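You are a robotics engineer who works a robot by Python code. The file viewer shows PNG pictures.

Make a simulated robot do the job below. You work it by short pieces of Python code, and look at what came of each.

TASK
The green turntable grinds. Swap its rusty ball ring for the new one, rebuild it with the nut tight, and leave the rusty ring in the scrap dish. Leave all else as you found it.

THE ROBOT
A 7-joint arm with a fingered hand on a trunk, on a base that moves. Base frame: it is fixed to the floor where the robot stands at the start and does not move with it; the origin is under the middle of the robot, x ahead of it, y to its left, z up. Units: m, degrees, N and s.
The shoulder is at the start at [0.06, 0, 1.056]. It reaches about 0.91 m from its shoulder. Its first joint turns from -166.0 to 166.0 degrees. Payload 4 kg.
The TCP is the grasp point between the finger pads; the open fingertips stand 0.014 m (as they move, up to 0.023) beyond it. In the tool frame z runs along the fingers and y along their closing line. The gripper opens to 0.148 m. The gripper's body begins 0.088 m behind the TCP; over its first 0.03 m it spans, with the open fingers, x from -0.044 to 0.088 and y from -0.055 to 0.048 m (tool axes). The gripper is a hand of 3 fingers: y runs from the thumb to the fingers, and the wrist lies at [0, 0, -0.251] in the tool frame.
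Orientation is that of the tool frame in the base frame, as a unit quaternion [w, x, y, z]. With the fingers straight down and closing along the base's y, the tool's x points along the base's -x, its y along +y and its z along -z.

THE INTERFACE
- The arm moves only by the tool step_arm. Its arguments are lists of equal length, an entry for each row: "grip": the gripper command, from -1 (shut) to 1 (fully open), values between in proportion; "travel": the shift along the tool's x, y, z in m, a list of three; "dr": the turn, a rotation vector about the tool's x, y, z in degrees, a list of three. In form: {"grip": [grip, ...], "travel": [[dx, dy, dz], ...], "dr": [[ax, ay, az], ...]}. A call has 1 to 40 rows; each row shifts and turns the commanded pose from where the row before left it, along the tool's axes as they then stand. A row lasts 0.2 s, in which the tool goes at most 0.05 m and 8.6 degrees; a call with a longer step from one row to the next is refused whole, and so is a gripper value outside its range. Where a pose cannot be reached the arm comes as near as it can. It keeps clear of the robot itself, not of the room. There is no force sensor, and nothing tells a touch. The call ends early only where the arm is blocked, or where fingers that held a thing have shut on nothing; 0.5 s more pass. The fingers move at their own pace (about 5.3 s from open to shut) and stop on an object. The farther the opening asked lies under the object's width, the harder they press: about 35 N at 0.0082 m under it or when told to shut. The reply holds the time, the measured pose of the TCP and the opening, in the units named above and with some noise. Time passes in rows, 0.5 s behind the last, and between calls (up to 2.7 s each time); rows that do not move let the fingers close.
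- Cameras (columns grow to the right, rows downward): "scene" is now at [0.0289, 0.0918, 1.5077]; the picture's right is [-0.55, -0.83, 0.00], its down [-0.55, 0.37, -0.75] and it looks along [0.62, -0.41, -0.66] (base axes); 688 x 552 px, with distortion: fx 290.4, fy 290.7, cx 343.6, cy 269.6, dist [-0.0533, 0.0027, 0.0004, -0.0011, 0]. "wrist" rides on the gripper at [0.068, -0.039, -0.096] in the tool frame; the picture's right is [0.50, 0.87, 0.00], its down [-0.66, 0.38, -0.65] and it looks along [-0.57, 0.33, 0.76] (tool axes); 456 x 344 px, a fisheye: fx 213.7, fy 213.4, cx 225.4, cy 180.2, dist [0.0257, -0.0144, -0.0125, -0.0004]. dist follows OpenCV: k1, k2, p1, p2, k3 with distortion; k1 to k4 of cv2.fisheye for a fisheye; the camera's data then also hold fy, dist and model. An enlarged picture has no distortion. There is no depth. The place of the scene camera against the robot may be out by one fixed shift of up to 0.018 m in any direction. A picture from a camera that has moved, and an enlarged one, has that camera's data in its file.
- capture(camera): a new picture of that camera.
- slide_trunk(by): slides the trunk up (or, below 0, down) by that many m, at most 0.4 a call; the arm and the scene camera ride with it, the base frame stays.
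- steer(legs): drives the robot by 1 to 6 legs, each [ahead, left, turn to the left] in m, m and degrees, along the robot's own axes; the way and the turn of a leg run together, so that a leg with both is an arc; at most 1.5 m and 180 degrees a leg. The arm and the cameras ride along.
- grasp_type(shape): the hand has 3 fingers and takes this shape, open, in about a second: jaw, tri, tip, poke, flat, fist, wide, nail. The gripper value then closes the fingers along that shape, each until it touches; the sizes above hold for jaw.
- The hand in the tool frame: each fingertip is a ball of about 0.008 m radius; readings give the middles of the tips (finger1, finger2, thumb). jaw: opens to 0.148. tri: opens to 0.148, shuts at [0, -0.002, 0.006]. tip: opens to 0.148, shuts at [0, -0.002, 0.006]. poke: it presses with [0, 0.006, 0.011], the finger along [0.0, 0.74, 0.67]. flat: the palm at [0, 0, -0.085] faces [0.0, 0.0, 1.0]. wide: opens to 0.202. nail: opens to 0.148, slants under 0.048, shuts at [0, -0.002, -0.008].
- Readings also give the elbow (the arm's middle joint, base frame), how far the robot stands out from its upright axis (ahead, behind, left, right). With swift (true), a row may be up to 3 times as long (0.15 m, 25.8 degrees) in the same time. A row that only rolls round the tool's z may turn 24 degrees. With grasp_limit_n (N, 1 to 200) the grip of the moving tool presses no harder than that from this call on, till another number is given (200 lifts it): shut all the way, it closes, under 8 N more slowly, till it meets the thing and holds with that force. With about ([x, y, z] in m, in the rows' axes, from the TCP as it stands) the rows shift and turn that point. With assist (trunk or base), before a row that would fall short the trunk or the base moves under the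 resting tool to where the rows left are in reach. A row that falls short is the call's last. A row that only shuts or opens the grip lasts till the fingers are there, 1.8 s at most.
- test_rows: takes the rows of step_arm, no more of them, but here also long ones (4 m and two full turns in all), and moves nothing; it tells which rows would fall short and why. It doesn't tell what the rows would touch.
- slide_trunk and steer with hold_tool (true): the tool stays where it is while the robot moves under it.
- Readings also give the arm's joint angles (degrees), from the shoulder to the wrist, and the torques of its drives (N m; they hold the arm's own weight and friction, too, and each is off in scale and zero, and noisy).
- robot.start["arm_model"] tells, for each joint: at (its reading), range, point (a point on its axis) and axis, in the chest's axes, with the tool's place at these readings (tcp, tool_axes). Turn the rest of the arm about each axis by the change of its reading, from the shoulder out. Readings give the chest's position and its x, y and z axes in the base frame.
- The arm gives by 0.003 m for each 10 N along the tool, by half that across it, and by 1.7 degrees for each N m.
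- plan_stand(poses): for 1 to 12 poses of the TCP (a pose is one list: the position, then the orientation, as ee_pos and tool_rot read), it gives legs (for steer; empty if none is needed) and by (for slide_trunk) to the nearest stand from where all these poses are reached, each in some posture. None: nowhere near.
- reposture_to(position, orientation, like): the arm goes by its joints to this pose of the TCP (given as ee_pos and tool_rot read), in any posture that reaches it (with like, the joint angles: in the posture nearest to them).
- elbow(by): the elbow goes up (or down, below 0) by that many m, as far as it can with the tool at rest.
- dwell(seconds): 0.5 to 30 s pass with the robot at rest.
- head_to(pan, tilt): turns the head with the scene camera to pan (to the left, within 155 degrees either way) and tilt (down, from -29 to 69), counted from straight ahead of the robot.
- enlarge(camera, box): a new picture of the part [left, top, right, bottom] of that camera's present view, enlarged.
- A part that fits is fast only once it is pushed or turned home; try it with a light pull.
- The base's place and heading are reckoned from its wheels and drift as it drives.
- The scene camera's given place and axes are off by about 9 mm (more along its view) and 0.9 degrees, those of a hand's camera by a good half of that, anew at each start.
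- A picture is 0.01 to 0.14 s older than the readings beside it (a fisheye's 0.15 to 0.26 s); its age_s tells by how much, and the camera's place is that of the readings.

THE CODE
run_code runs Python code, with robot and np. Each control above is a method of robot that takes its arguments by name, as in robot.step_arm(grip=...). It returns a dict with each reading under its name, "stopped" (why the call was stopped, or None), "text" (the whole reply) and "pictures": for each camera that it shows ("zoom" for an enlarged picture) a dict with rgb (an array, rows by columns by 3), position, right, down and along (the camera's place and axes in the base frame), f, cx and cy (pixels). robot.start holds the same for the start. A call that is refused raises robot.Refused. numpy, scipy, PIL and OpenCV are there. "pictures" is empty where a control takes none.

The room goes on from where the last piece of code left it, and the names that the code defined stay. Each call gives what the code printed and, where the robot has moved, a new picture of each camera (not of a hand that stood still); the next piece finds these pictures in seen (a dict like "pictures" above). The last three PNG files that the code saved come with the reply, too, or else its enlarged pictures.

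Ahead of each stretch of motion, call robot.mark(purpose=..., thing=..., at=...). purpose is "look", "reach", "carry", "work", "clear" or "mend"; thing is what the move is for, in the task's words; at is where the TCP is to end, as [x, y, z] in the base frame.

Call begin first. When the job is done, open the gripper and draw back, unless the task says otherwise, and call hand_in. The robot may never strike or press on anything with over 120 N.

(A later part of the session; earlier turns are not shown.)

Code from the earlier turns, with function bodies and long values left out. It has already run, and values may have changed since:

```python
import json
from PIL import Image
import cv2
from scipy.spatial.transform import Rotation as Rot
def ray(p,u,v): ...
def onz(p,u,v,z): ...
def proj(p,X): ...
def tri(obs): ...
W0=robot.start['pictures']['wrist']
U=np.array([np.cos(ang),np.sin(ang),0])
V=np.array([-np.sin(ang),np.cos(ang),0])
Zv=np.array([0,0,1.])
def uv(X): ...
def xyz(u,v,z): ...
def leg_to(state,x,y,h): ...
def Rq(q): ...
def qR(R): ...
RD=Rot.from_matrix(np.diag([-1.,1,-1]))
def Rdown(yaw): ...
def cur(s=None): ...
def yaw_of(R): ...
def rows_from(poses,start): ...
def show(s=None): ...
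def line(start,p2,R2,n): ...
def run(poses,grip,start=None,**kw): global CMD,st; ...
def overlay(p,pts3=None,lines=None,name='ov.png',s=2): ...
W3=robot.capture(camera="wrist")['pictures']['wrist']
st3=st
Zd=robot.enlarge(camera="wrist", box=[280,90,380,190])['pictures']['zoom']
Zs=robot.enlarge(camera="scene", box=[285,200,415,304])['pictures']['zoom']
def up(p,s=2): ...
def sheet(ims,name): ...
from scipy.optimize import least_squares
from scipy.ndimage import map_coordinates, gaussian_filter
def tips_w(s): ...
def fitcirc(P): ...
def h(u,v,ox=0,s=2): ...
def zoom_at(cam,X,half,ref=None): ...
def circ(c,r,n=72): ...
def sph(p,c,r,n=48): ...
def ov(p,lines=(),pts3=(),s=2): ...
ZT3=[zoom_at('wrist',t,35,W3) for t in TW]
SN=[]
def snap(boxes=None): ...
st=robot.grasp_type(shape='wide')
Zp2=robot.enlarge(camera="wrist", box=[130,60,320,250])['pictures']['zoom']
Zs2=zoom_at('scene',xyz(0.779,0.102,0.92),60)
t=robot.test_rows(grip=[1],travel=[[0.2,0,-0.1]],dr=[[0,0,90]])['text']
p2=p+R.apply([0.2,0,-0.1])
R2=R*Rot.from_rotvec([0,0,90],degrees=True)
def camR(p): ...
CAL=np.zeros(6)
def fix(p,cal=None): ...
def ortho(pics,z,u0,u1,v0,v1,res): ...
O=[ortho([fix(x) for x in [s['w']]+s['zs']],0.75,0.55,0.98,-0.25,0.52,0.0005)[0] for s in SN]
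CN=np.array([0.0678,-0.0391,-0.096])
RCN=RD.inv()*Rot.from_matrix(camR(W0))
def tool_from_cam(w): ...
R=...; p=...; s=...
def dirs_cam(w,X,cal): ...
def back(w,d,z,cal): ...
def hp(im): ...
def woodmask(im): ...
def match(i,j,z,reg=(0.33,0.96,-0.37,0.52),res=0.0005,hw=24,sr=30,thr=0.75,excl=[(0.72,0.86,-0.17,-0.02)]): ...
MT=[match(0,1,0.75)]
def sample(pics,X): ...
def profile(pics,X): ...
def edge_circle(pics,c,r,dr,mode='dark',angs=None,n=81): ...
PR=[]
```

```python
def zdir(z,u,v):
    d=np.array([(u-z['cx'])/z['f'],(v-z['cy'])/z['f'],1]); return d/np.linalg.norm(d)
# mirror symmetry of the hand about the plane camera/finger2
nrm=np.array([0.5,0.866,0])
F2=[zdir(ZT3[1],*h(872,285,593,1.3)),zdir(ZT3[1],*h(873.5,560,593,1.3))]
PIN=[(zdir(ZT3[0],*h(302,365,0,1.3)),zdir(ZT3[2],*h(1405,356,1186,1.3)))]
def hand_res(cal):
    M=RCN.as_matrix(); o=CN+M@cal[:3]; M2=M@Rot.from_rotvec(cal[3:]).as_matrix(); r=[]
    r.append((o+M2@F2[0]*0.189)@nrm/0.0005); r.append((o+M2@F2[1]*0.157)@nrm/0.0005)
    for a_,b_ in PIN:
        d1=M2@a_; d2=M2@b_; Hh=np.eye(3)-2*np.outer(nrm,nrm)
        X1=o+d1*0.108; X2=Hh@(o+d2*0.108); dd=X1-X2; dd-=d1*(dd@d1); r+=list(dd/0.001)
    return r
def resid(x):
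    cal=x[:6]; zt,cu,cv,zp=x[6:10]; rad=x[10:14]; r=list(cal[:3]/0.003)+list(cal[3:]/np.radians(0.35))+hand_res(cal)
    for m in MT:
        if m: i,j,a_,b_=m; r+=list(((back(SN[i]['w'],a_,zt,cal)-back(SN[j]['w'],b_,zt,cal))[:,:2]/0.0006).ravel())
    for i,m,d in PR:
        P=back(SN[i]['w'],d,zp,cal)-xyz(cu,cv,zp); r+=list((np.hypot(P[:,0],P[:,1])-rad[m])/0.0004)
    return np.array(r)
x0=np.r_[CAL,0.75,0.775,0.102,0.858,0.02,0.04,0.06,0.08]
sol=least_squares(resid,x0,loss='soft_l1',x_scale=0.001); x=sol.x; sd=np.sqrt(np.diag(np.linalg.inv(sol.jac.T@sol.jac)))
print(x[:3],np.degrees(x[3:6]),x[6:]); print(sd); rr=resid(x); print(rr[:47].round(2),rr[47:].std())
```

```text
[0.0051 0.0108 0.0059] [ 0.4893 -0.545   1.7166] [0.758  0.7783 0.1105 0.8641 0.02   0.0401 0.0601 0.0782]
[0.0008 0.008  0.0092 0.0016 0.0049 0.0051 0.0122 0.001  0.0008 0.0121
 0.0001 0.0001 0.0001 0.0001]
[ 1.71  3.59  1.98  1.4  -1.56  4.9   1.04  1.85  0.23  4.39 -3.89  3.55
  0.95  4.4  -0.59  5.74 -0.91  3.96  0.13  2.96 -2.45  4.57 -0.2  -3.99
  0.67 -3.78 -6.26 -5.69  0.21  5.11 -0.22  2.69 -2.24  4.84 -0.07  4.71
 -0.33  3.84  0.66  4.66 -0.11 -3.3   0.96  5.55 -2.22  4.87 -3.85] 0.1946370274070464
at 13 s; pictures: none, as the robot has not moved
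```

```python
print(uv(onz(Zs,298,383,0.858)),uv(onz(Zs2,335,370,0.858)), zdir(Zs,298,383),zdir(Zs2,335,370))
for z in (Zs,Zs2): print(z['position'],z['along'],z['right'])
for s in (st3,SN[1]['st']): print(s['robot x, y, heading'],s['chest axes'],s['chest position'])
print(proj(Zs2,tips_w(st)),'seen (243,401),(229,160)')
AM=robot.start['arm_model']
def fk(q):
    R=Rot.identity(); t=np.zeros(3); pts=[]
    for i in range(7):
        ax=np.array(AM['axis'][i]); ax/=np.linalg.norm(ax); pt=np.array(AM['point'][i]); pts.append(R.apply(pt)+t)
        Ri=Rot.from_rotvec(ax*np.radians(q[i]-AM['at'][i])); ti=pt-Ri.apply(pt); t=R.apply(ti)+t; R=R*Ri
    return R.apply(AM['tcp'])+t, R*Rot.from_matrix(np.array(AM['tool_axes']).T), np.array(pts)
def fkw(s):
    p,R,pts=fk(s['joint angles']); C=Rot.from_matrix(np.array(s['chest axes']).T); return C.apply(p)+s['chest position'],C*R,C.apply(pts)+s['chest position']
for s in SN:
    p,R,_=fkw(s['st']); print(uv(p),yaw_of(R))
def fixv(p,cal,dv):
    q=fix(p,cal); Rv=Rot.from_rotvec(dv[3:]); q['position']=q['position']+dv[:3]
    for k in ('right','down','along'): q[k]=Rv.apply(q[k])
    return q
def backq(q,d,z):
    D=d@camR(q).T; return q['position']+D*((z-q['position'][2])/D[:,2])[:,None]
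def resid(x):
    cal=x[:6]; zt,cu,cv,zp=x[6:10]; rad=x[10:14]; dv=x[14:].reshape(-1,6)
    r=list(cal[:3]/0.003)+list(cal[3:]/np.radians(0.35))+hand_res(cal)+list((dv[:,:3]/0.001).ravel())+list((dv[:,3:]/np.radians(0.25)).ravel())
    Q=[fixv(SN[i]['w'],cal,dv[i]) for i in range(len(dv))]
    for m in MT:
        if m: i,j,a_,b_=m; r+=list(((backq(Q[i],a_,zt)-backq(Q[j],b_,zt))[:,:2]/0.0003).ravel())
    for i,m,d in PR:
        P=backq(Q[i],d,zp)-xyz(cu,cv,zp); r+=list((np.hypot(P[:,0],P[:,1])-rad[m])/0.0003)
    return np.array(r)
x0=np.r_[CAL,0.75,0.775,0.102,0.858,0.02,0.04,0.06,0.08,np.zeros(12)]
sol=least_squares(resid,x0,x_scale=0.001); x=sol.x; sd=np.sqrt(np.diag(np.linalg.inv(sol.jac.T@sol.jac)))
print(x[:3],np.degrees(x[3:6]),x[6:14]); print(x[14:].reshape(-1,6)*[1,1,1,57.3,57.3,57.3]); print(sd[:14]); rr=resid(x); print(rr[:59].round(2),rr[59:].std())
```

```text
[0.7641 0.1092 0.858 ] [0.7633 0.1088 0.858 ] [-0.0076  0.0105  0.9999] [-0.0072  0.0111  0.9999]
[0.1667 0.0961 1.5913] [ 0.5971 -0.3042 -0.7422] [-0.4541 -0.891  -0.0001]
[0.1668 0.096  1.5913] [ 0.5971 -0.3042 -0.7422] [-0.454  -0.891  -0.0001]
[0.0773, -0.0219, -22.0] [[0.9273, -0.3744, 0.0002], [0.3744, 0.9273, 0.0001], [-0.0002, 0.0, 1.0]] [0.0768, -0.0222, 1.1511]
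[0.0772, -0.0219, -22.0] [[0.9273, -0.3744, 0.0001], [0.3744, 0.9273, 0.0001], [-0.0001, -0.0001, 1.0]] [0.0768, -0.0223, 1.1512]
[[256.2074 387.946 ]
 [245.4799 147.2981]
 [540.617  240.8946]] seen (243,401),(229,160)
[0.7165 0.0586 1.0686] [ 0.1469  0.1534 29.8983]
[0.7789 0.1001 0.9254] [0.431  0.1923 0.0562]
[0.0009 0.0025 0.0021] [0.3843 0.2912 0.4712] [0.7605 0.7729 0.1033 0.8625 0.02   0.0399 0.0599 0.0778]
[[-0.0011  0.0003 -0.0004  0.2807  0.2613 -0.2219]
 [ 0.0011 -0.0003  0.0004 -0.1534  0.1388  0.3013]]
[0.0006 0.0025 0.0027 0.0029 0.0035 0.0033 0.0043 0.0018 0.0017 0.0037
 0.0002 0.0004 0.0005 0.0007]
[ 0.3   0.82  0.7   1.1   0.83  1.35  0.22  0.42 -0.31 -0.36  0.34 -1.06
  0.32 -0.45  1.06 -0.32  0.45  1.12  1.05 -0.89 -0.61  0.55  1.2   0.23
  0.28  0.07  0.01 -0.04  0.18  0.26  0.03 -0.2   0.21  0.21  0.34  0.07
 -0.22 -0.03  0.9  -0.22 -0.24  0.09  0.01 -0.12  0.36  0.39  0.04  0.02
 -0.06  0.19  0.12  0.37  0.18 -0.1  -0.52  0.06 -0.46 -0.14 -0.18] 0.1477760073196606
at 13 s; pictures: none, as the robot has not moved
```

```python
CAL=x[:6].copy(); XS=x.copy(); ZT=0.760
import re
def planned(tr,dr=[0,0,0]):
    t=robot.test_rows(grip=[1],travel=[list(map(float,tr))],dr=[dr])['text']
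    return np.array(json.loads(re.search(r'base frame\): (\[\[.*?\]\])',t).group(1))),t
def cmd_pose():
    # where the next rows start from, fitted from a few dry runs
    rng=np.random.default_rng(0); A_=[];B_=[]; p,R=cur()
    for k in range(10):
        tgt=xyz(rng.uniform(0.45,0.7),rng.uniform(-0.15,0.2),rng.uniform(0.8,1.1)); tr=R.inv().apply(tgt-p)
        P,t=planned(tr)
        if 'every row' in t: A_+=list(tr+np.array(st['fingertips'])); B_+=list(P)
    A_=np.array(A_);B_=np.array(B_); Rr,e=Rot.align_vectors(B_-B_.mean(0),A_-A_.mean(0)); pp=B_.mean(0)-Rr.apply(A_.mean(0))
    print('cmd',uv(pp),yaw_of(Rr).round(2),'n',len(A_),'rms',round(e/np.sqrt(len(A_)),5)); return pp,Rr
CMD=cmd_pose()
# card ridge
print(uv(onz(fix(Zd),*h(1756,100,912),1.015)),uv(onz(Zs2,300+14,441-13,1.015)),uv(onz(Zs2,300+14,441-13,1.025)))
def clearance(u,v,z,zs=1.151,ridge=(0.595,1.02)):
    sh=np.array([0.1395,0.0095,zs]); w=np.array([u,v,z+0.251]); d=w-sh; D=np.linalg.norm(d); a_,b_=0.339,0.3254
    if D>a_+b_: return 'out',D
    xx=(a_*a_-b_*b_+D*D)/(2*D); hh=np.sqrt(a_*a_-xx*xx); e=d/D; n=Zv-e*e[2]; n/=np.linalg.norm(n); el=sh+e*xx+n*hh
    f=(el-w)[[0,2]]; f/=np.linalg.norm(f); r=np.array(ridge)-w[[0,2]]
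    return round(abs(f[0]*r[1]-f[1]*r[0]),3),round(D,3)
for zs in (1.151,1.12,1.09,1.06): print(zs,clearance(0.773,0.103,0.857,zs),clearance(0.773,0.103,0.805,zs),clearance(0.778,-0.087,0.78,zs))
```

```text
cmd [0.7788 0.1012 0.9252] [ 0.14  0.06 -0.1 ] n 30 rms 0.00064
[0.5882 0.0889 1.015 ] [0.591  0.1302 1.015 ] [0.5827 0.1306 1.025 ]
1.151 (np.float64(0.142), np.float64(0.642)) (np.float64(0.1), np.float64(0.647)) (np.float64(0.072), np.float64(0.657))
1.12 (np.float64(0.136), np.float64(0.64)) (np.float64(0.096), np.float64(0.644)) (np.float64(0.071), np.float64(0.652))
1.09 (np.float64(0.129), np.float64(0.641)) (np.float64(0.091), np.float64(0.641)) (np.float64(0.068), np.float64(0.648))
1.06 (np.float64(0.12), np.float64(0.642)) (np.float64(0.085), np.float64(0.64)) (np.float64(0.062), np.float64(0.646))
at 13 s; pictures: scene, wrist
```

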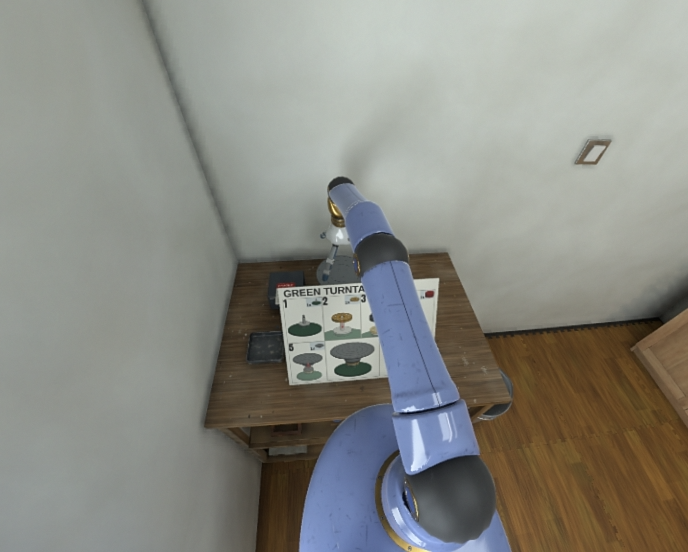

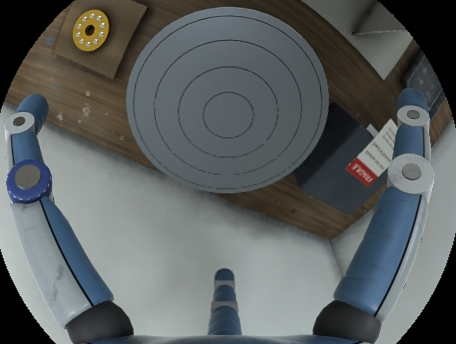

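```python
def gw(wd,full=0.148): return float(np.clip(2*wd/full-1,-1,1))
def ease(start,p2,R2,n):
    p,R=start; rv=(R2*R.inv()).as_rotvec(); ss=[0.5-0.5*np.cos(np.pi*k/n) for k in range(1,n+1)]
    return [(p+(np.array(p2)-p)*s_, Rot.from_rotvec(rv*s_)*R) for s_ in ss]
robot.mark(purpose="reach",thing="platter of the green turntable",at=xyz(0.7713,0.1022,0.857).tolist())
run(ease(CMD,xyz(0.7713,0.1022,0.857),Rdown(0),5),[1,1,1,gw(0.195,0.202),gw(0.186,0.202)],start=CMD)
s=snap()
def platter_rel(s,c0,show_=True):
    pics=[fix(z) for z in s['zs']]; w=s['w']; D=[]
    c=np.array(c0)
    P,fc=edge_circle(pics,c,0.02,0.008); c=fc[0]
    q=fix(w); c=q['position']+(c-q['position'])*0.02/fc[1]
    for r_ in (0.02,0.04,0.06,0.078):
        P,fc=edge_circle(pics,c,r_,0.003); D.append((r_,dirs_cam(w,P,CAL)))
    def res(x):
        n=np.array([x[3],x[4],1]); n/=np.linalg.norm(n); r=[]
        for r_,d in D:
            Dw=d@camR(q).T; P=q['position']+Dw*(((x[:3]-q['position'])@n)/(Dw@n))[:,None]; r+=list(np.linalg.norm(P-x[:3],axis=1)-r_)
        return np.array(r)
    so=least_squares(res,np.r_[c,0,0]); x=so.x; p,R=tool_from_cam(w)
    print('platter',uv(x[:3]),'tilt',np.degrees(uv(np.r_[x[3:],0])[:2]).round(2),'in tool',R.inv().apply(x[:3]-p),'rms',so.fun.std().round(5),'tool',uv(p))
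    return x,D
xp,D=platter_rel(s,xyz(0.772,0.103,0.862))
PR+=[(2,m,d) for m,(r_,d) in enumerate(D)]
TW=tips_w(st); zz=[fix(zoom_at('wrist',t,35,s['w'])) for t in TW]
sheet([ov(z,[sph(z,t,0.008),circ(xp[:3],0.084)],[t],s=1.3) for z,t in zip(zz,TW)],'a.png')
Zs3=zoom_at('scene',xyz(0.75,0.13,0.88),45); sheet([Zs3['rgb']],'b.png')
```

```text
t 14.2 uvz [0.7705 0.1029 0.8562] yaw 0.1 lean(u,v) [-0.18  0.31] w 0.1788 stop None
  q [-7.3, 72.5, 1.0, 43.7, -0.6, 64.0, -81.8] tau [0.29, -23.22, -0.31, -5.09, -0.41, -0.18, -0.01] elbow [0.4707 0.0584 1.2197] chest [0.0797 0.0091 1.1511]
  tips [[0.0782, 0.0458, -0.0001], [-0.0775, 0.045, 0.0009], [-0.001, -0.0928, -0.0034]]
platter [0.7715 0.1015 0.8644] tilt [0.02 0.22] in tool [ 0.0012 -0.002  -0.0074] rms 5e-05 tool [0.7727 0.1036 0.857 ]
at 14 s; pictures: scene, wrist, a.png, b.png
```

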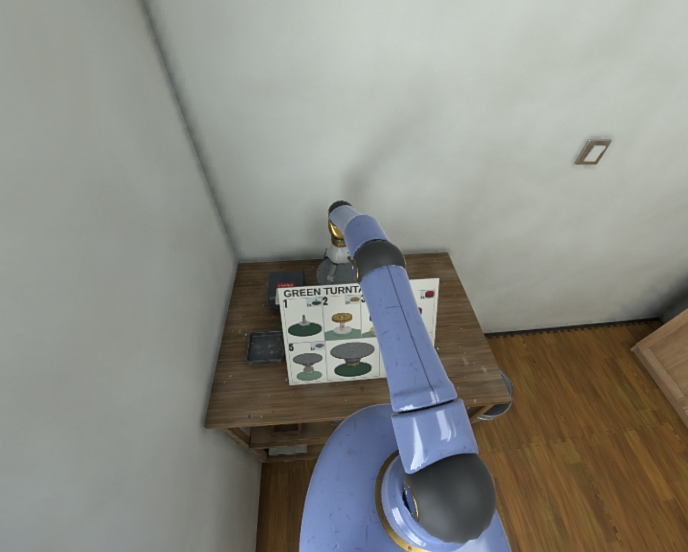

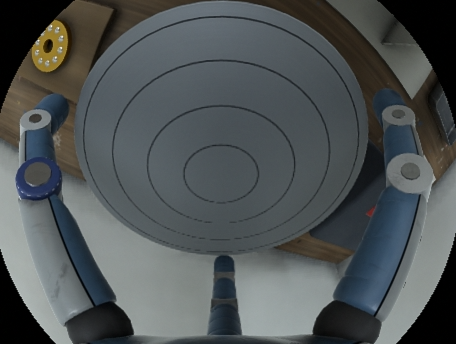

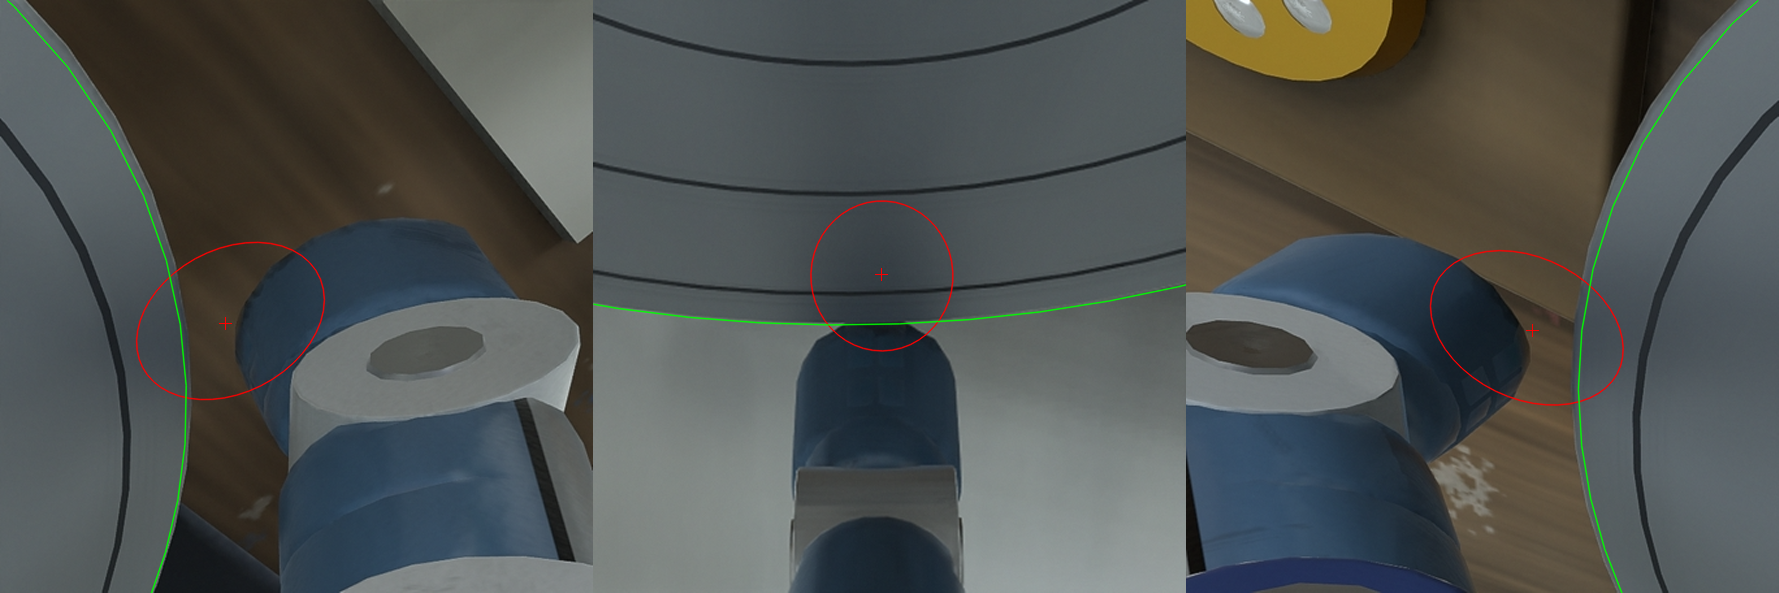

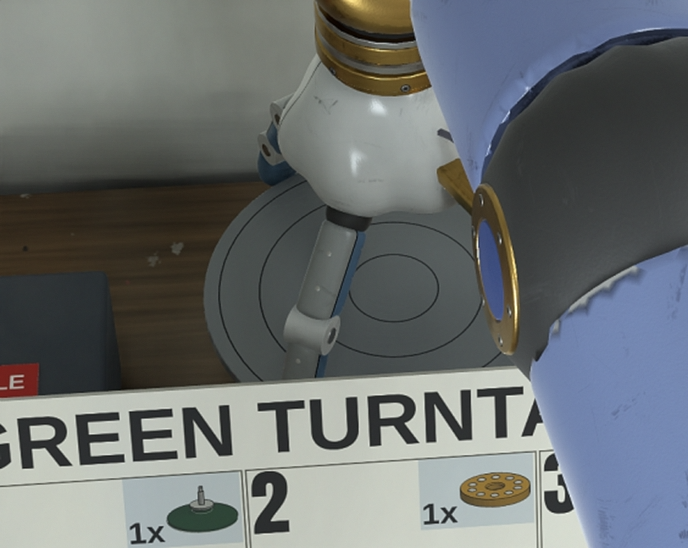

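```python
run([CMD,CMD],-1,start=CMD,grasp_limit_n=25)
print(st['text'][-300:])
s=snap(); xp,D=platter_rel(s,xp[:3])
TW=tips_w(st); zz=[fix(zoom_at('wrist',t,35,s['w'])) for t in TW]
sheet([ov(z,[sph(z,t,0.008),circ(xp[:3],0.084)],[t],s=1.3) for z,t in zip(zz,TW)],'a.png')
```

```text
t 16.2 uvz [0.7719 0.1011 0.8585] yaw 0.2 lean(u,v) [-0.22 -0.05] w 0.1644 stop None
  q [-7.5, 72.5, 0.8, 43.3, -0.8, 64.4, -81.6] tau [1.1, -20.7, -1.07, -4.7, -0.58, 0.08, 0.03] elbow [0.4662 0.0563 1.2161] chest [0.0795 0.0092 1.1511]
  tips [[0.0776, 0.0446, 0.0001], [-0.0754, 0.0443, 0.002], [-0.0001, -0.0919, 0.0005]]
.0, -100.0]
trunk travel left (down, up): [-0.586, 0.004]
robot x, y, heading: [0.0773, -0.0219, -22.0]
stands out: [0.78, 0.351, 0.328, 0.317]
chest position: [0.077, -0.0219, 1.1511]
chest axes: [[0.9273, -0.3743, 0.0001], [0.3743, 0.9273, -0.0002], [0.0, 0.0003, 1.0]]
head pan, tilt: [-5.0, 47.9]
platter [0.7707 0.1007 0.864 ] tilt [0.05 0.15] in tool [ 0.0016 -0.0027 -0.0056] rms 4e-05 tool [0.7723 0.1034 0.8584]
at 16 s; pictures: scene, wrist, a.png
```

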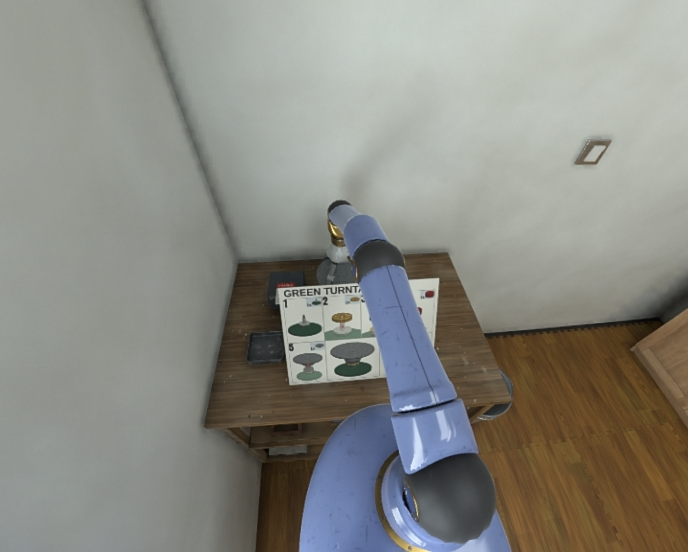

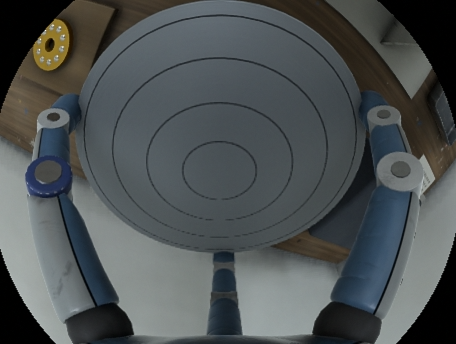

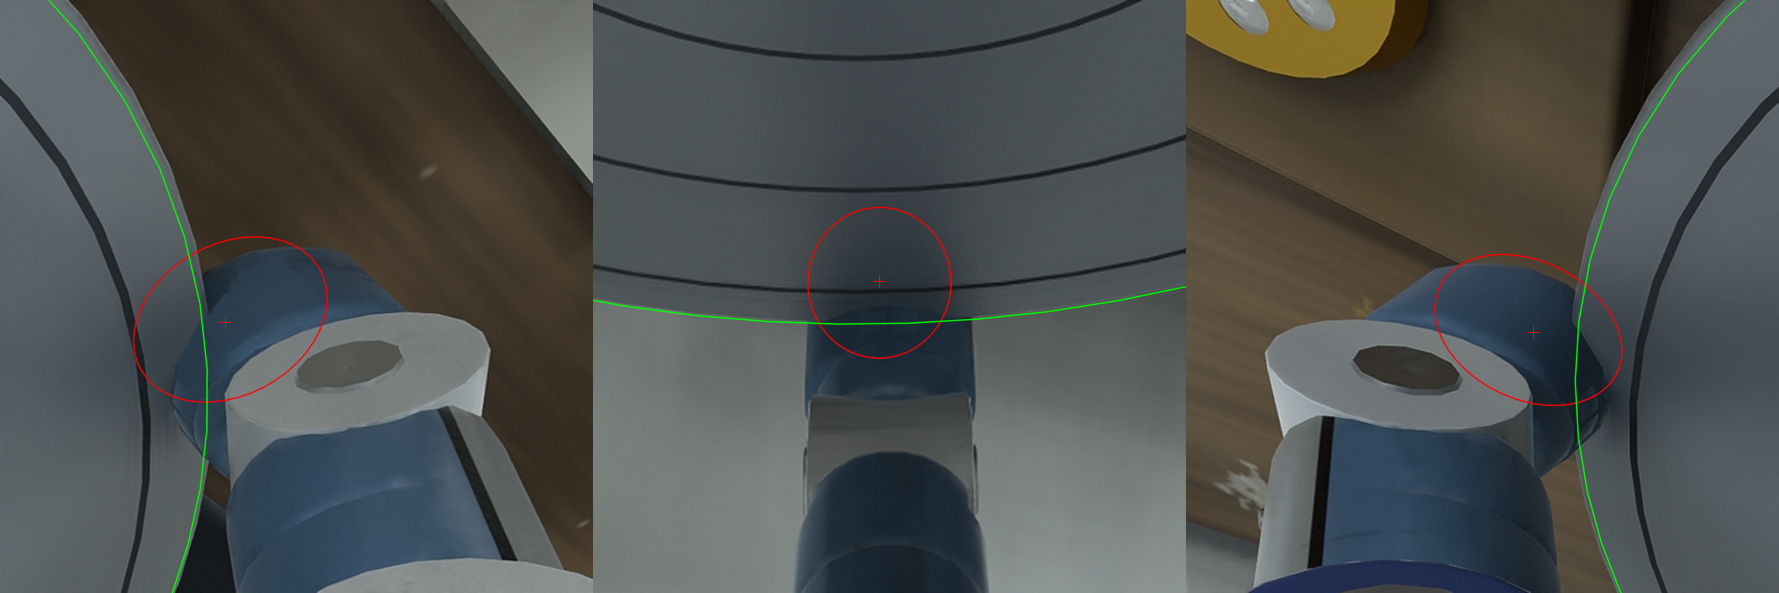

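```python
PLAT_GRASP=CMD; PLAT_REL0=np.array([0.0016,-0.0027,-0.0056])
robot.mark(purpose="carry",thing="platter of the green turntable",at=xyz(0.52,-0.26,0.80).tolist())
P_=[(xyz(0.7713,0.1018,z),Rdown(0)) for z in (0.860,0.865,0.873,0.883,0.895,0.91,0.92)]
run(P_,-1,start=CMD)
s=snap(); xp,D=platter_rel(s,xyz(0.771,0.101,0.925))
```

```text
t 18.1 uvz [0.7727 0.101  0.9198] yaw 0.2 lean(u,v) [-0.22 -0.05] w 0.1628 stop None
  q [-7.3, 66.6, 1.0, 44.0, -1.1, 69.5, -81.5] tau [-0.14, -26.66, 0.25, -7.43, -0.02, 0.1, -0.03] elbow [0.4589 0.0577 1.2497] chest [0.0806 0.0102 1.1517]
  tips [[0.0769, 0.044, 0.001], [-0.0745, 0.0434, 0.0032], [-0.0002, -0.093, 0.0001]]
platter [0.7718 0.0995 0.9238] tilt [-0.31  0.31] in tool [ 0.0014 -0.0032 -0.0045] rms 5e-05 tool [0.7732 0.1027 0.9193]
at 18 s; pictures: scene, wrist, 146_zoom.png, 147_zoom.png, 148_zoom.png
```

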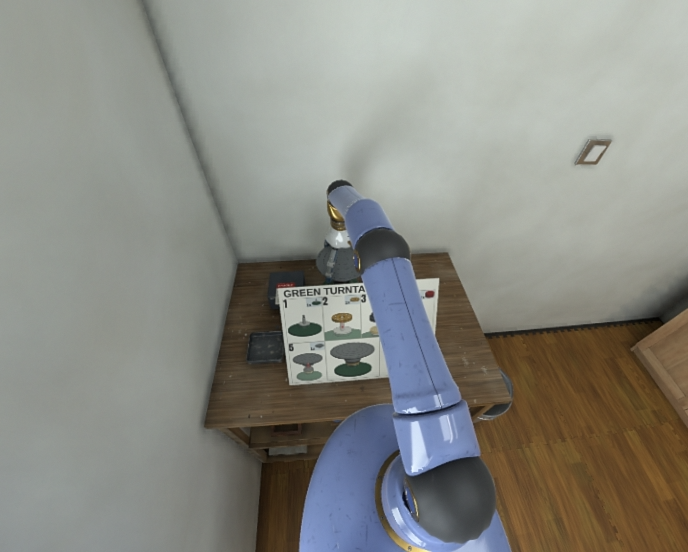

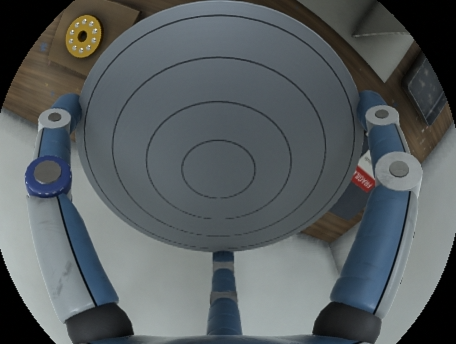

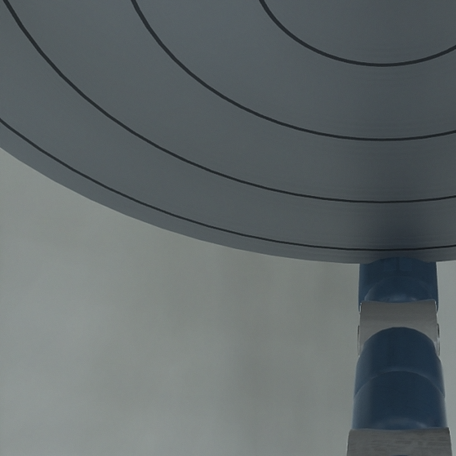

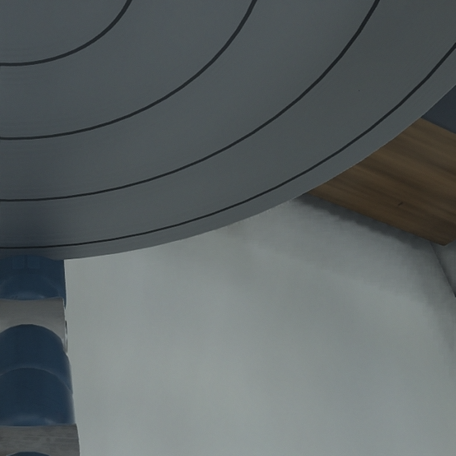

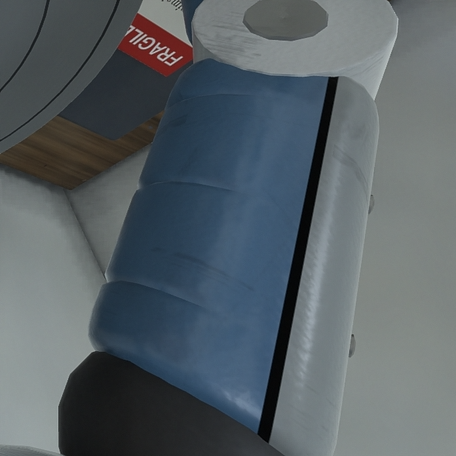

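```python
from scipy.interpolate import CubicSpline, PchipInterpolator
def path(start,wps,R2,n,rot_span=(0,1)):
    p,R=start; P=np.array([p]+[xyz(*w) for w in wps]); Q=np.array([uv(x) for x in P]); d=np.r_[0,np.cumsum(np.linalg.norm(np.diff(P,axis=0),axis=1))]
    cs=PchipInterpolator(d/d[-1],Q); tt=np.linspace(0,1,400); L=np.r_[0,np.cumsum(np.linalg.norm(np.diff(cs(tt),axis=0),axis=1))]
    k=(np.arange(n)+0.5)/n; vel=np.minimum(1,np.minimum(k,1-k)/0.25+0.08); ss=np.cumsum(vel)/vel.sum()
    rv=R2 if isinstance(R2,np.ndarray) else (R2*R.inv()).as_rotvec()
    out=[(xyz(*cs(np.interp(s_*L[-1],L,tt))),Rot.from_rotvec(rv*np.clip((s_-rot_span[0])/(rot_span[1]-rot_span[0]),0,1))*R) for s_ in ss]
    return out
def test(poses,start=None):
    tr,dr=rows_from(poses,start or CMD); print('max step',np.linalg.norm(tr,axis=1).max().round(4),np.linalg.norm(dr,axis=1).max().round(1)); t=robot.test_rows(grip=[1]*len(tr),travel=tr,dr=dr)['text']; print(t.split('\n')[0]); return 'every row' in t
P_=path(CMD,[(0.773,0.0,0.925),(0.755,-0.12,0.91),(0.71,-0.225,0.875),(0.67,-0.26,0.825)],Rdown(0),18)
if test(P_): run(P_,-1,start=CMD)
s=snap(); xp,D=platter_rel(s,xyz(0.669,-0.263,0.829))
Zc1=zoom_at('scene',xyz(0.485,0.07,0.815),32); Zc2=zoom_at('scene',xyz(0.485,0.21,0.815),32); Zc3=zoom_at('scene',xyz(0.67,-0.26,0.82),55)
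sheet([Zc1['rgb'],Zc2['rgb']],'a.png'); sheet([Zc3['rgb']],'b.png')
```

```text
max step 0.0295 0.0
every row is in reach
t 22.6 uvz [ 0.6697 -0.2595  0.8256] yaw 0.2 lean(u,v) [-0.11 -0.02] w 0.1628 stop None
  q [27.7, 65.8, 0.4, 63.7, -0.7, 50.5, -116.7] tau [0.19, -25.87, 0.19, -6.1, -0.03, 0.03, 0.0] elbow [ 0.426  -0.1385  1.2546] chest [0.08   0.0096 1.1503]
  tips [[0.078, 0.0426, 0.001], [-0.0744, 0.0418, 0.0025], [0.0003, -0.0935, -0.0014]]
platter [ 0.669  -0.2631  0.8306] tilt [-0.2   0.42] in tool [ 0.002  -0.0042 -0.0045] rms 4e-05 tool [ 0.671  -0.2589  0.8261]
at 23 s; pictures: scene, wrist, a.png, b.png
```

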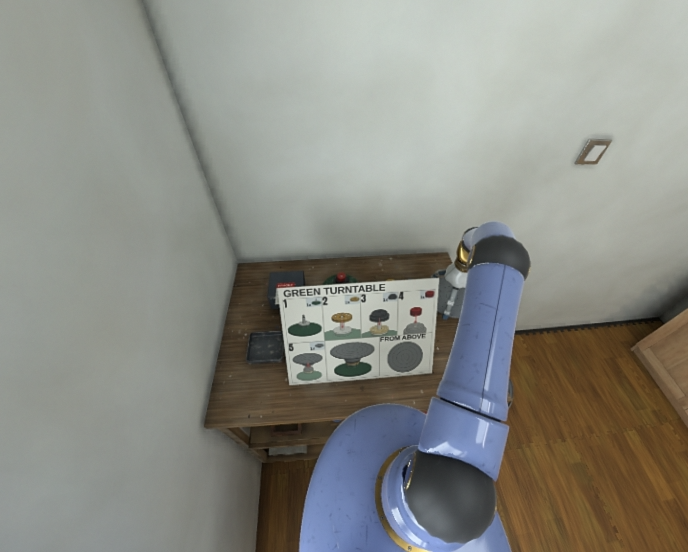

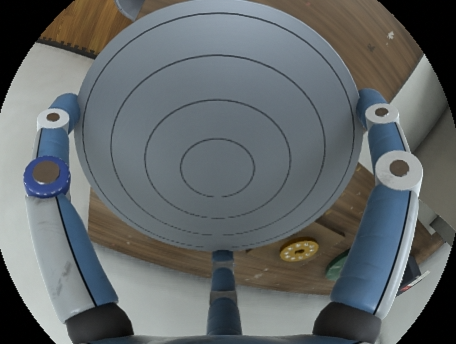

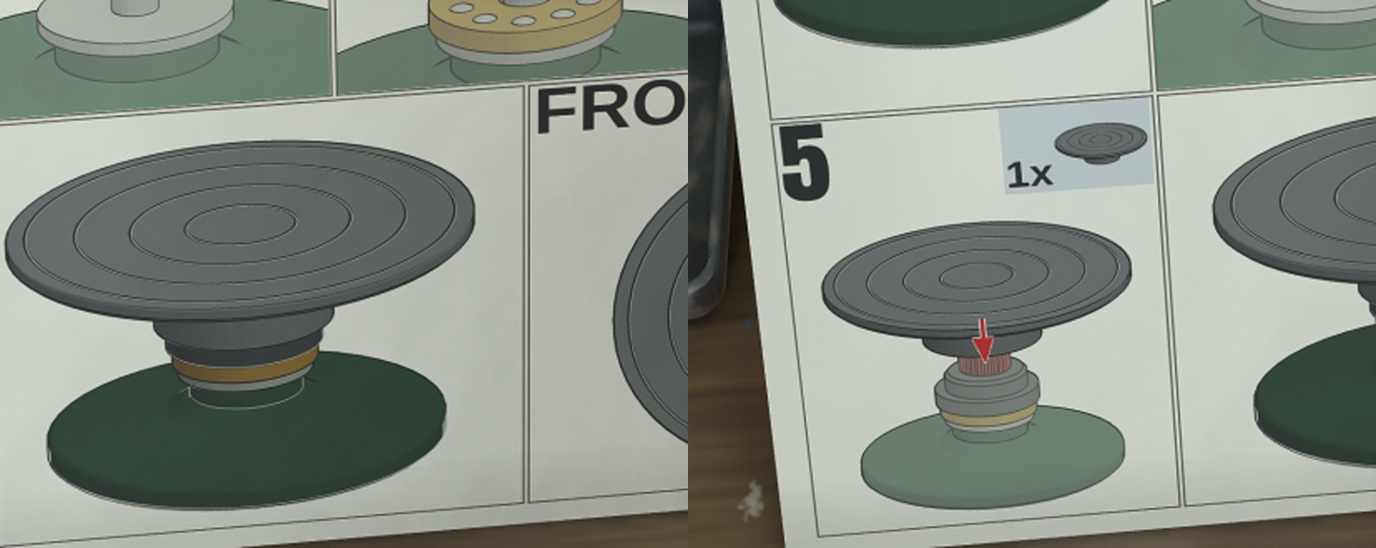

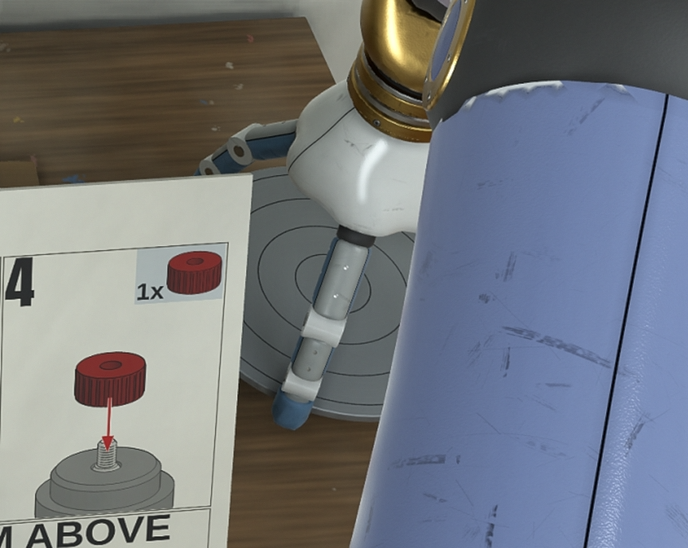

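```python
Sx=robot.capture(camera='scene')['pictures']['scene']
cb=onz(Sx,288.5,385.5,ZT); cb2=onz(Sx,433,373.5,ZT); print(uv(cb),uv(cb2))
for z in (1.0,1.01,1.02,1.03): print(z,uv(onz(Sx,276,288,z)),uv(onz(Sx,439,278,z)))
ex=(cb2-cb)/np.linalg.norm(cb2-cb); tl=onz(Sx,276,288,1.02); ey=tl-cb; ey-=ex*(ey@ex); print(np.linalg.norm(ey)); ey/=np.linalg.norm(ey)
def rect(x0,x1,y0,y1,res):
    pics=[zoom_at('scene',cb+ex*x+ey*y,28,Sx) for x in np.arange(x0+0.04,x1+0.02,0.08) for y in np.arange(y0+0.03,y1+0.02,0.06)]
    xs=np.arange(x0,x1,res); ys=np.arange(y1,y0,-res); XX,YY=np.meshgrid(xs,ys); X=cb+XX.reshape(-1,1)*ex+YY.reshape(-1,1)*ey
    return np.nan_to_num(sample(pics,X)).reshape(XX.shape+(3,)).astype(np.uint8)
Image.fromarray(rect(0.0,0.28,0.0,0.14,0.0002)).save('a.png'); Image.fromarray(rect(0.0,0.42,0.13,0.27,0.00025)).save('b.png')
```

```text
[0.4338 0.2852 0.76  ] [ 0.4346 -0.1363  0.76  ]
1.0 [0.5988 0.2907 1.    ] [ 0.5987 -0.1425  1.    ]
1.01 [0.5907 0.2883 1.01  ] [ 0.5905 -0.1375  1.01  ]
1.02 [0.5825 0.286  1.02  ] [ 0.5824 -0.1325  1.02  ]
1.03 [0.5744 0.2836 1.03  ] [ 0.5743 -0.1275  1.03  ]
0.29954053237777306
at 23 s; pictures: a.png, b.png
```

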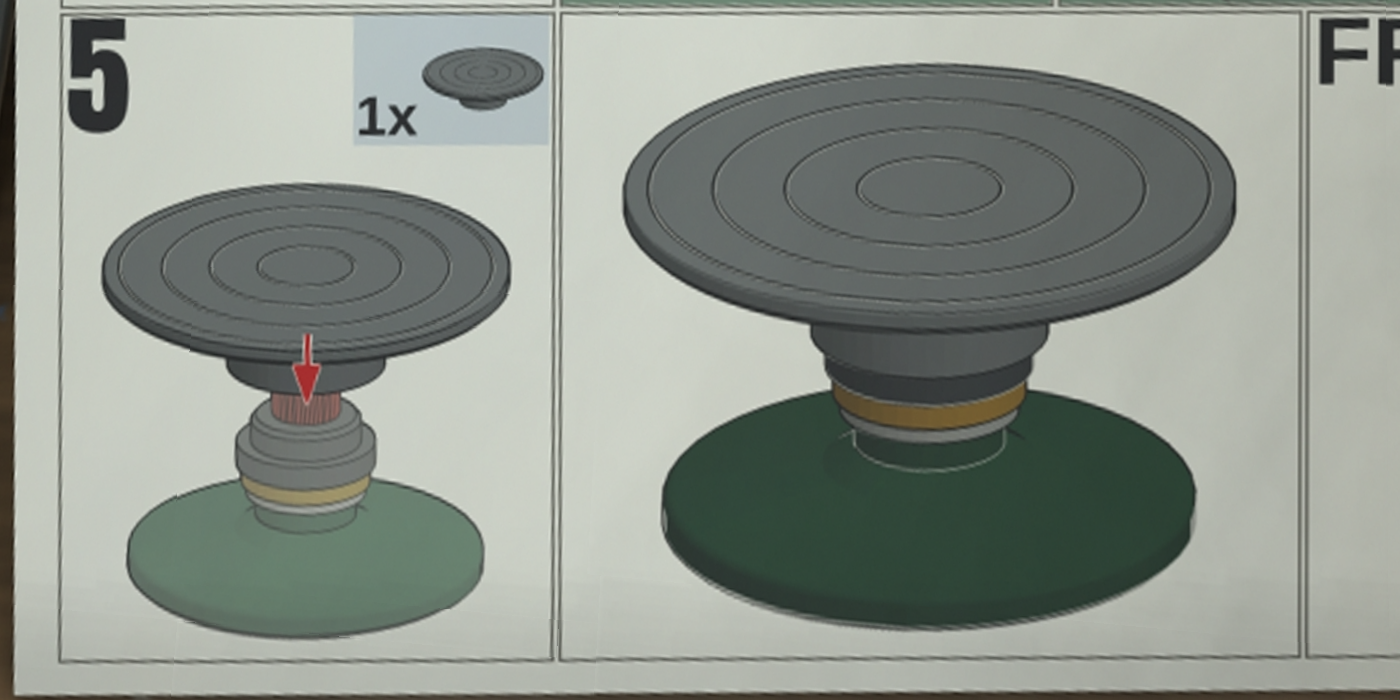

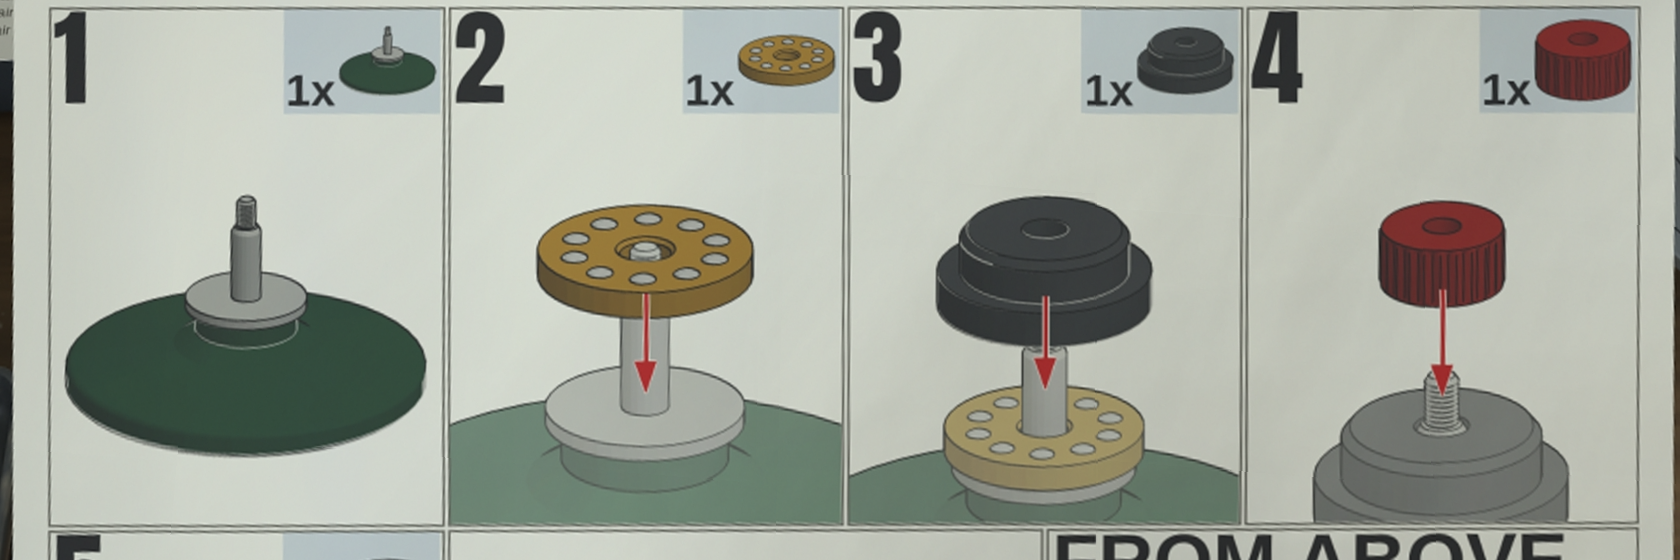

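```python
P_=[(xyz(0.67,-0.26,z),Rdown(0)) for z in (0.819,0.811,0.805,0.802,0.7995)]
run(P_,-1,start=CMD)
s=snap(); xp,D=platter_rel(s,xyz(0.669,-0.263,0.805))
sheet([zoom_at('scene',xyz(0.67,-0.26,0.80),55)['rgb']],'b.png')
```

```text
t 23.9 uvz [ 0.6701 -0.26    0.801 ] yaw 0.2 lean(u,v) [-0.22 -0.05] w 0.1627 stop None
  q [27.8, 69.1, 0.6, 61.8, -0.9, 49.2, -116.6] tau [-0.22, -25.15, 0.36, -6.31, 0.01, 0.02, 0.01] elbow [ 0.4295 -0.138   1.2329] chest [0.08   0.0096 1.1504]
  tips [[0.078, 0.0426, 0.001], [-0.0744, 0.0418, 0.0025], [0.0003, -0.0935, -0.0014]]
platter [ 0.6688 -0.2649  0.8064] tilt [-0.14  0.4 ] in tool [ 0.002  -0.0042 -0.0045] rms 5e-05 tool [ 0.6709 -0.2607  0.8019]
at 24 s; pictures: scene, wrist, b.png
```

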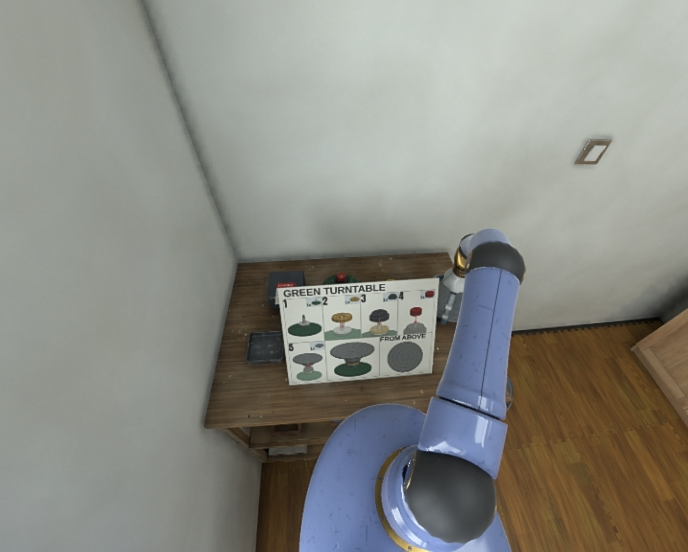

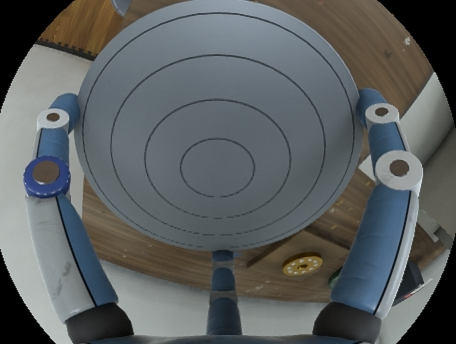

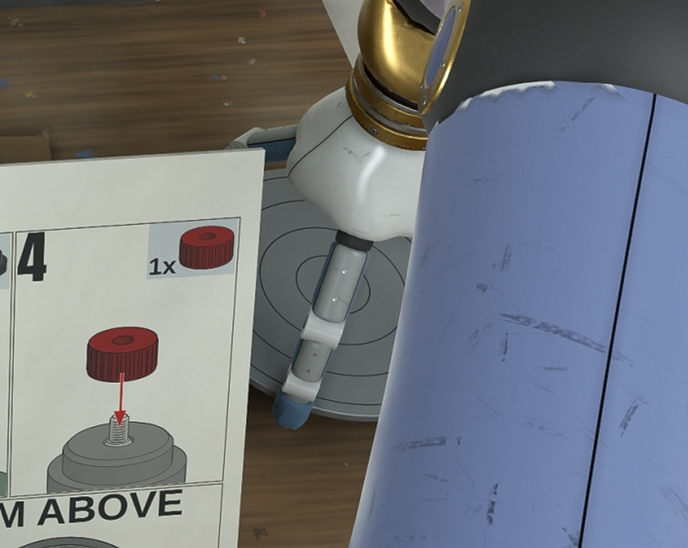

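```python
run([(xyz(0.67,-0.26,z),Rdown(0)) for z in (0.798,0.7965)],-1,start=CMD)
s=snap(); xp,D=platter_rel(s,xyz(0.669,-0.264,0.804))
def quiet(): Image.fromarray(np.zeros((8,8,3),np.uint8)).save('q.png')
quiet()
```

```text
t 24.6 uvz [ 0.6699 -0.259   0.7997] yaw 0.2 lean(u,v) [-0.25  0.07] w 0.1628 stop None
  q [27.8, 69.4, 0.6, 61.3, -0.9, 49.4, -116.7] tau [-0.39, -21.57, 0.12, -4.45, 0.02, -0.34, 0.02] elbow [ 0.431  -0.1394  1.2343] chest [0.0795 0.0098 1.1505]
  tips [[0.078, 0.0426, 0.001], [-0.0744, 0.0418, 0.0025], [0.0003, -0.0935, -0.0014]]
platter [ 0.6688 -0.263   0.8042] tilt [0.08 0.21] in tool [ 0.0021 -0.0042 -0.0051] rms 4e-05 tool [ 0.6709 -0.2587  0.7991]
at 25 s; pictures: scene, wrist, q.png
```

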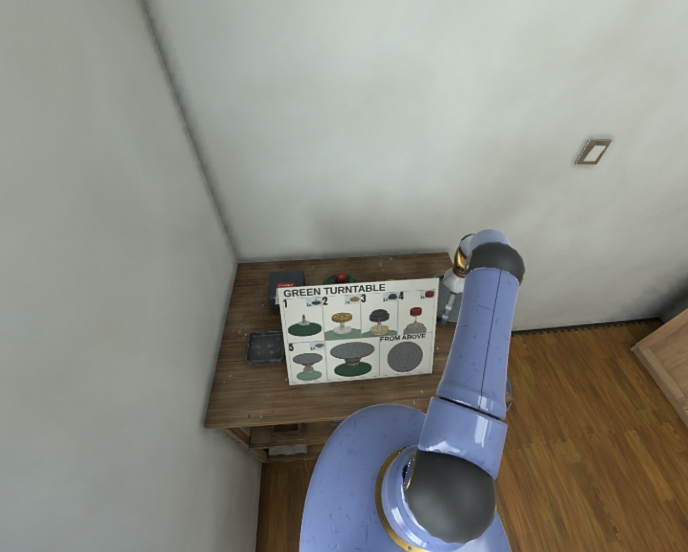

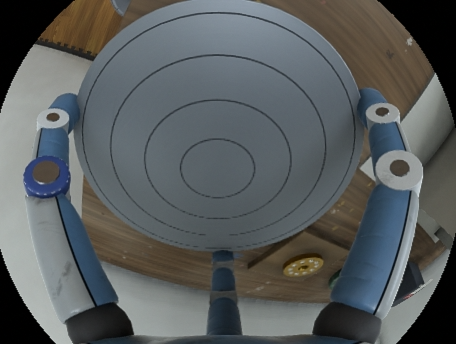

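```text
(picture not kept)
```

```python
PLAT_PARK=xp[:3].copy()
robot.mark(purpose="clear",thing="platter of the green turntable",at=xyz(0.67,-0.262,0.845).tolist())
run([CMD]+[(xyz(0.669,-0.262,z),Rdown(0)) for z in (0.805,0.825,0.845)],gw(0.198,0.202),start=CMD)
s=snap(); xp,D=platter_rel(s,xp[:3]); PLAT_PARK2=xp[:3].copy()
robot.mark(purpose="reach",thing="nut",at=xyz(0.771,0.102,0.845).tolist())
st=robot.grasp_type(shape='tri'); show()
P_=path(CMD,[(0.715,-0.21,0.885),(0.765,-0.08,0.905)],np.radians([0,0,-110.]),17)
if test(P_): run(P_,np.linspace(1,gw(0.09),17),start=CMD)
s=snap(); quiet(); print(len(SN))
```

```text
t 27.3 uvz [ 0.6699 -0.2625  0.8458] yaw 0.2 lean(u,v) [-0.22 -0.05] w 0.1993 stop None
  q [28.2, 63.9, 0.9, 63.7, -1.3, 52.4, -116.6] tau [-0.04, -21.44, 0.14, -5.25, -0.01, 0.06, 0.0] elbow [ 0.4242 -0.1372  1.2658] chest [0.0797 0.0098 1.1504]
  tips [[0.0948, 0.0542, -0.0111], [-0.0931, 0.0546, -0.0106], [-0.0001, -0.107, -0.0123]]
platter [ 0.6683 -0.2637  0.8046] tilt [0.13 0.15] in tool [ 0.0017 -0.0019  0.0411] rms 4e-05 tool [ 0.6701 -0.2617  0.8457]
t 28.2 uvz [ 0.6699 -0.2626  0.8454] yaw 0.2 lean(u,v) [-0.22 -0.05] w 0.148 stop None
  q [28.2, 64.0, 0.9, 63.7, -1.3, 52.4, -116.6] tau [0.05, -22.11, 0.1, -5.0, -0.04, -0.02, 0.02] elbow [ 0.4216 -0.1374  1.2665] chest [0.0797 0.0098 1.1504]
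  tips [[0.0722, 0.0423, 0.0065], [-0.0717, 0.0413, 0.0057], [0.0009, -0.0827, 0.006]]
max step 0.0166 8.2
every row is in reach
t 32.1 uvz [ 0.7661 -0.0809  0.905 ] yaw -110.2 lean(u,v) [-0.16 -0.  ] w 0.0853 stop None
  q [0.5, 67.7, -21.2, 47.8, 21.2, 67.7, 3.3] tau [-0.16, -22.38, -1.57, -5.22, 0.01, 0.13, 0.03] elbow [ 0.4665 -0.0011  1.2512] chest [0.0805 0.0091 1.152 ]
  tips [[0.0429, 0.025, 0.0062], [-0.0433, 0.0247, 0.0062], [0.0008, -0.0508, 0.0065]]
10
at 32 s; pictures: scene, wrist, q.png
```

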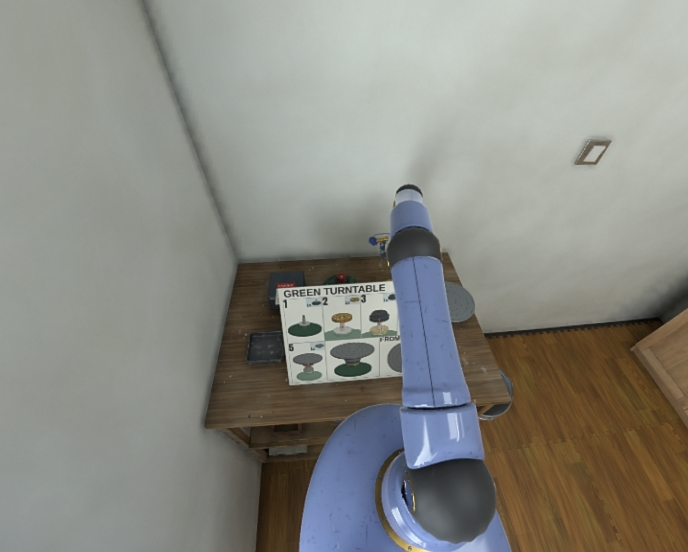

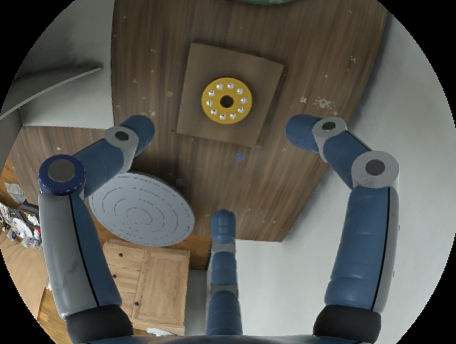

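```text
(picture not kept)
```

```python
P_=path(CMD,[(0.772,0.02,0.90),(0.7705,0.101,0.872)],np.radians([0,0,-135.]),21)
if test(P_): run(P_,np.linspace(gw(0.088),gw(0.055),21),start=CMD)
s=snap(); print(len(SN))
Zn=zoom_at('wrist',xyz(0.771,0.101,0.83),55,s['w']); s['zs'].append(Zn)
sheet([up(Zn)],'a.png')
```

```text
max step 0.0113 8.2
every row is in reach
t 36.6 uvz [0.7703 0.1013 0.8717] yaw 114.9 lean(u,v) [ 0.21 -0.08] w 0.0548 stop None
  q [-22.5, 75.5, -41.7, 45.9, 43.2, 69.6, 147.5] tau [-0.01, -23.47, -3.45, -3.84, 0.03, -0.11, -0.01] elbow [0.4581 0.1175 1.2095] chest [0.0788 0.01   1.1515]
  tips [[0.0298, 0.0174, 0.0059], [-0.0297, 0.0188, 0.0065], [0.0001, -0.0356, 0.0056]]
11
at 37 s; pictures: scene, wrist, a.png
```

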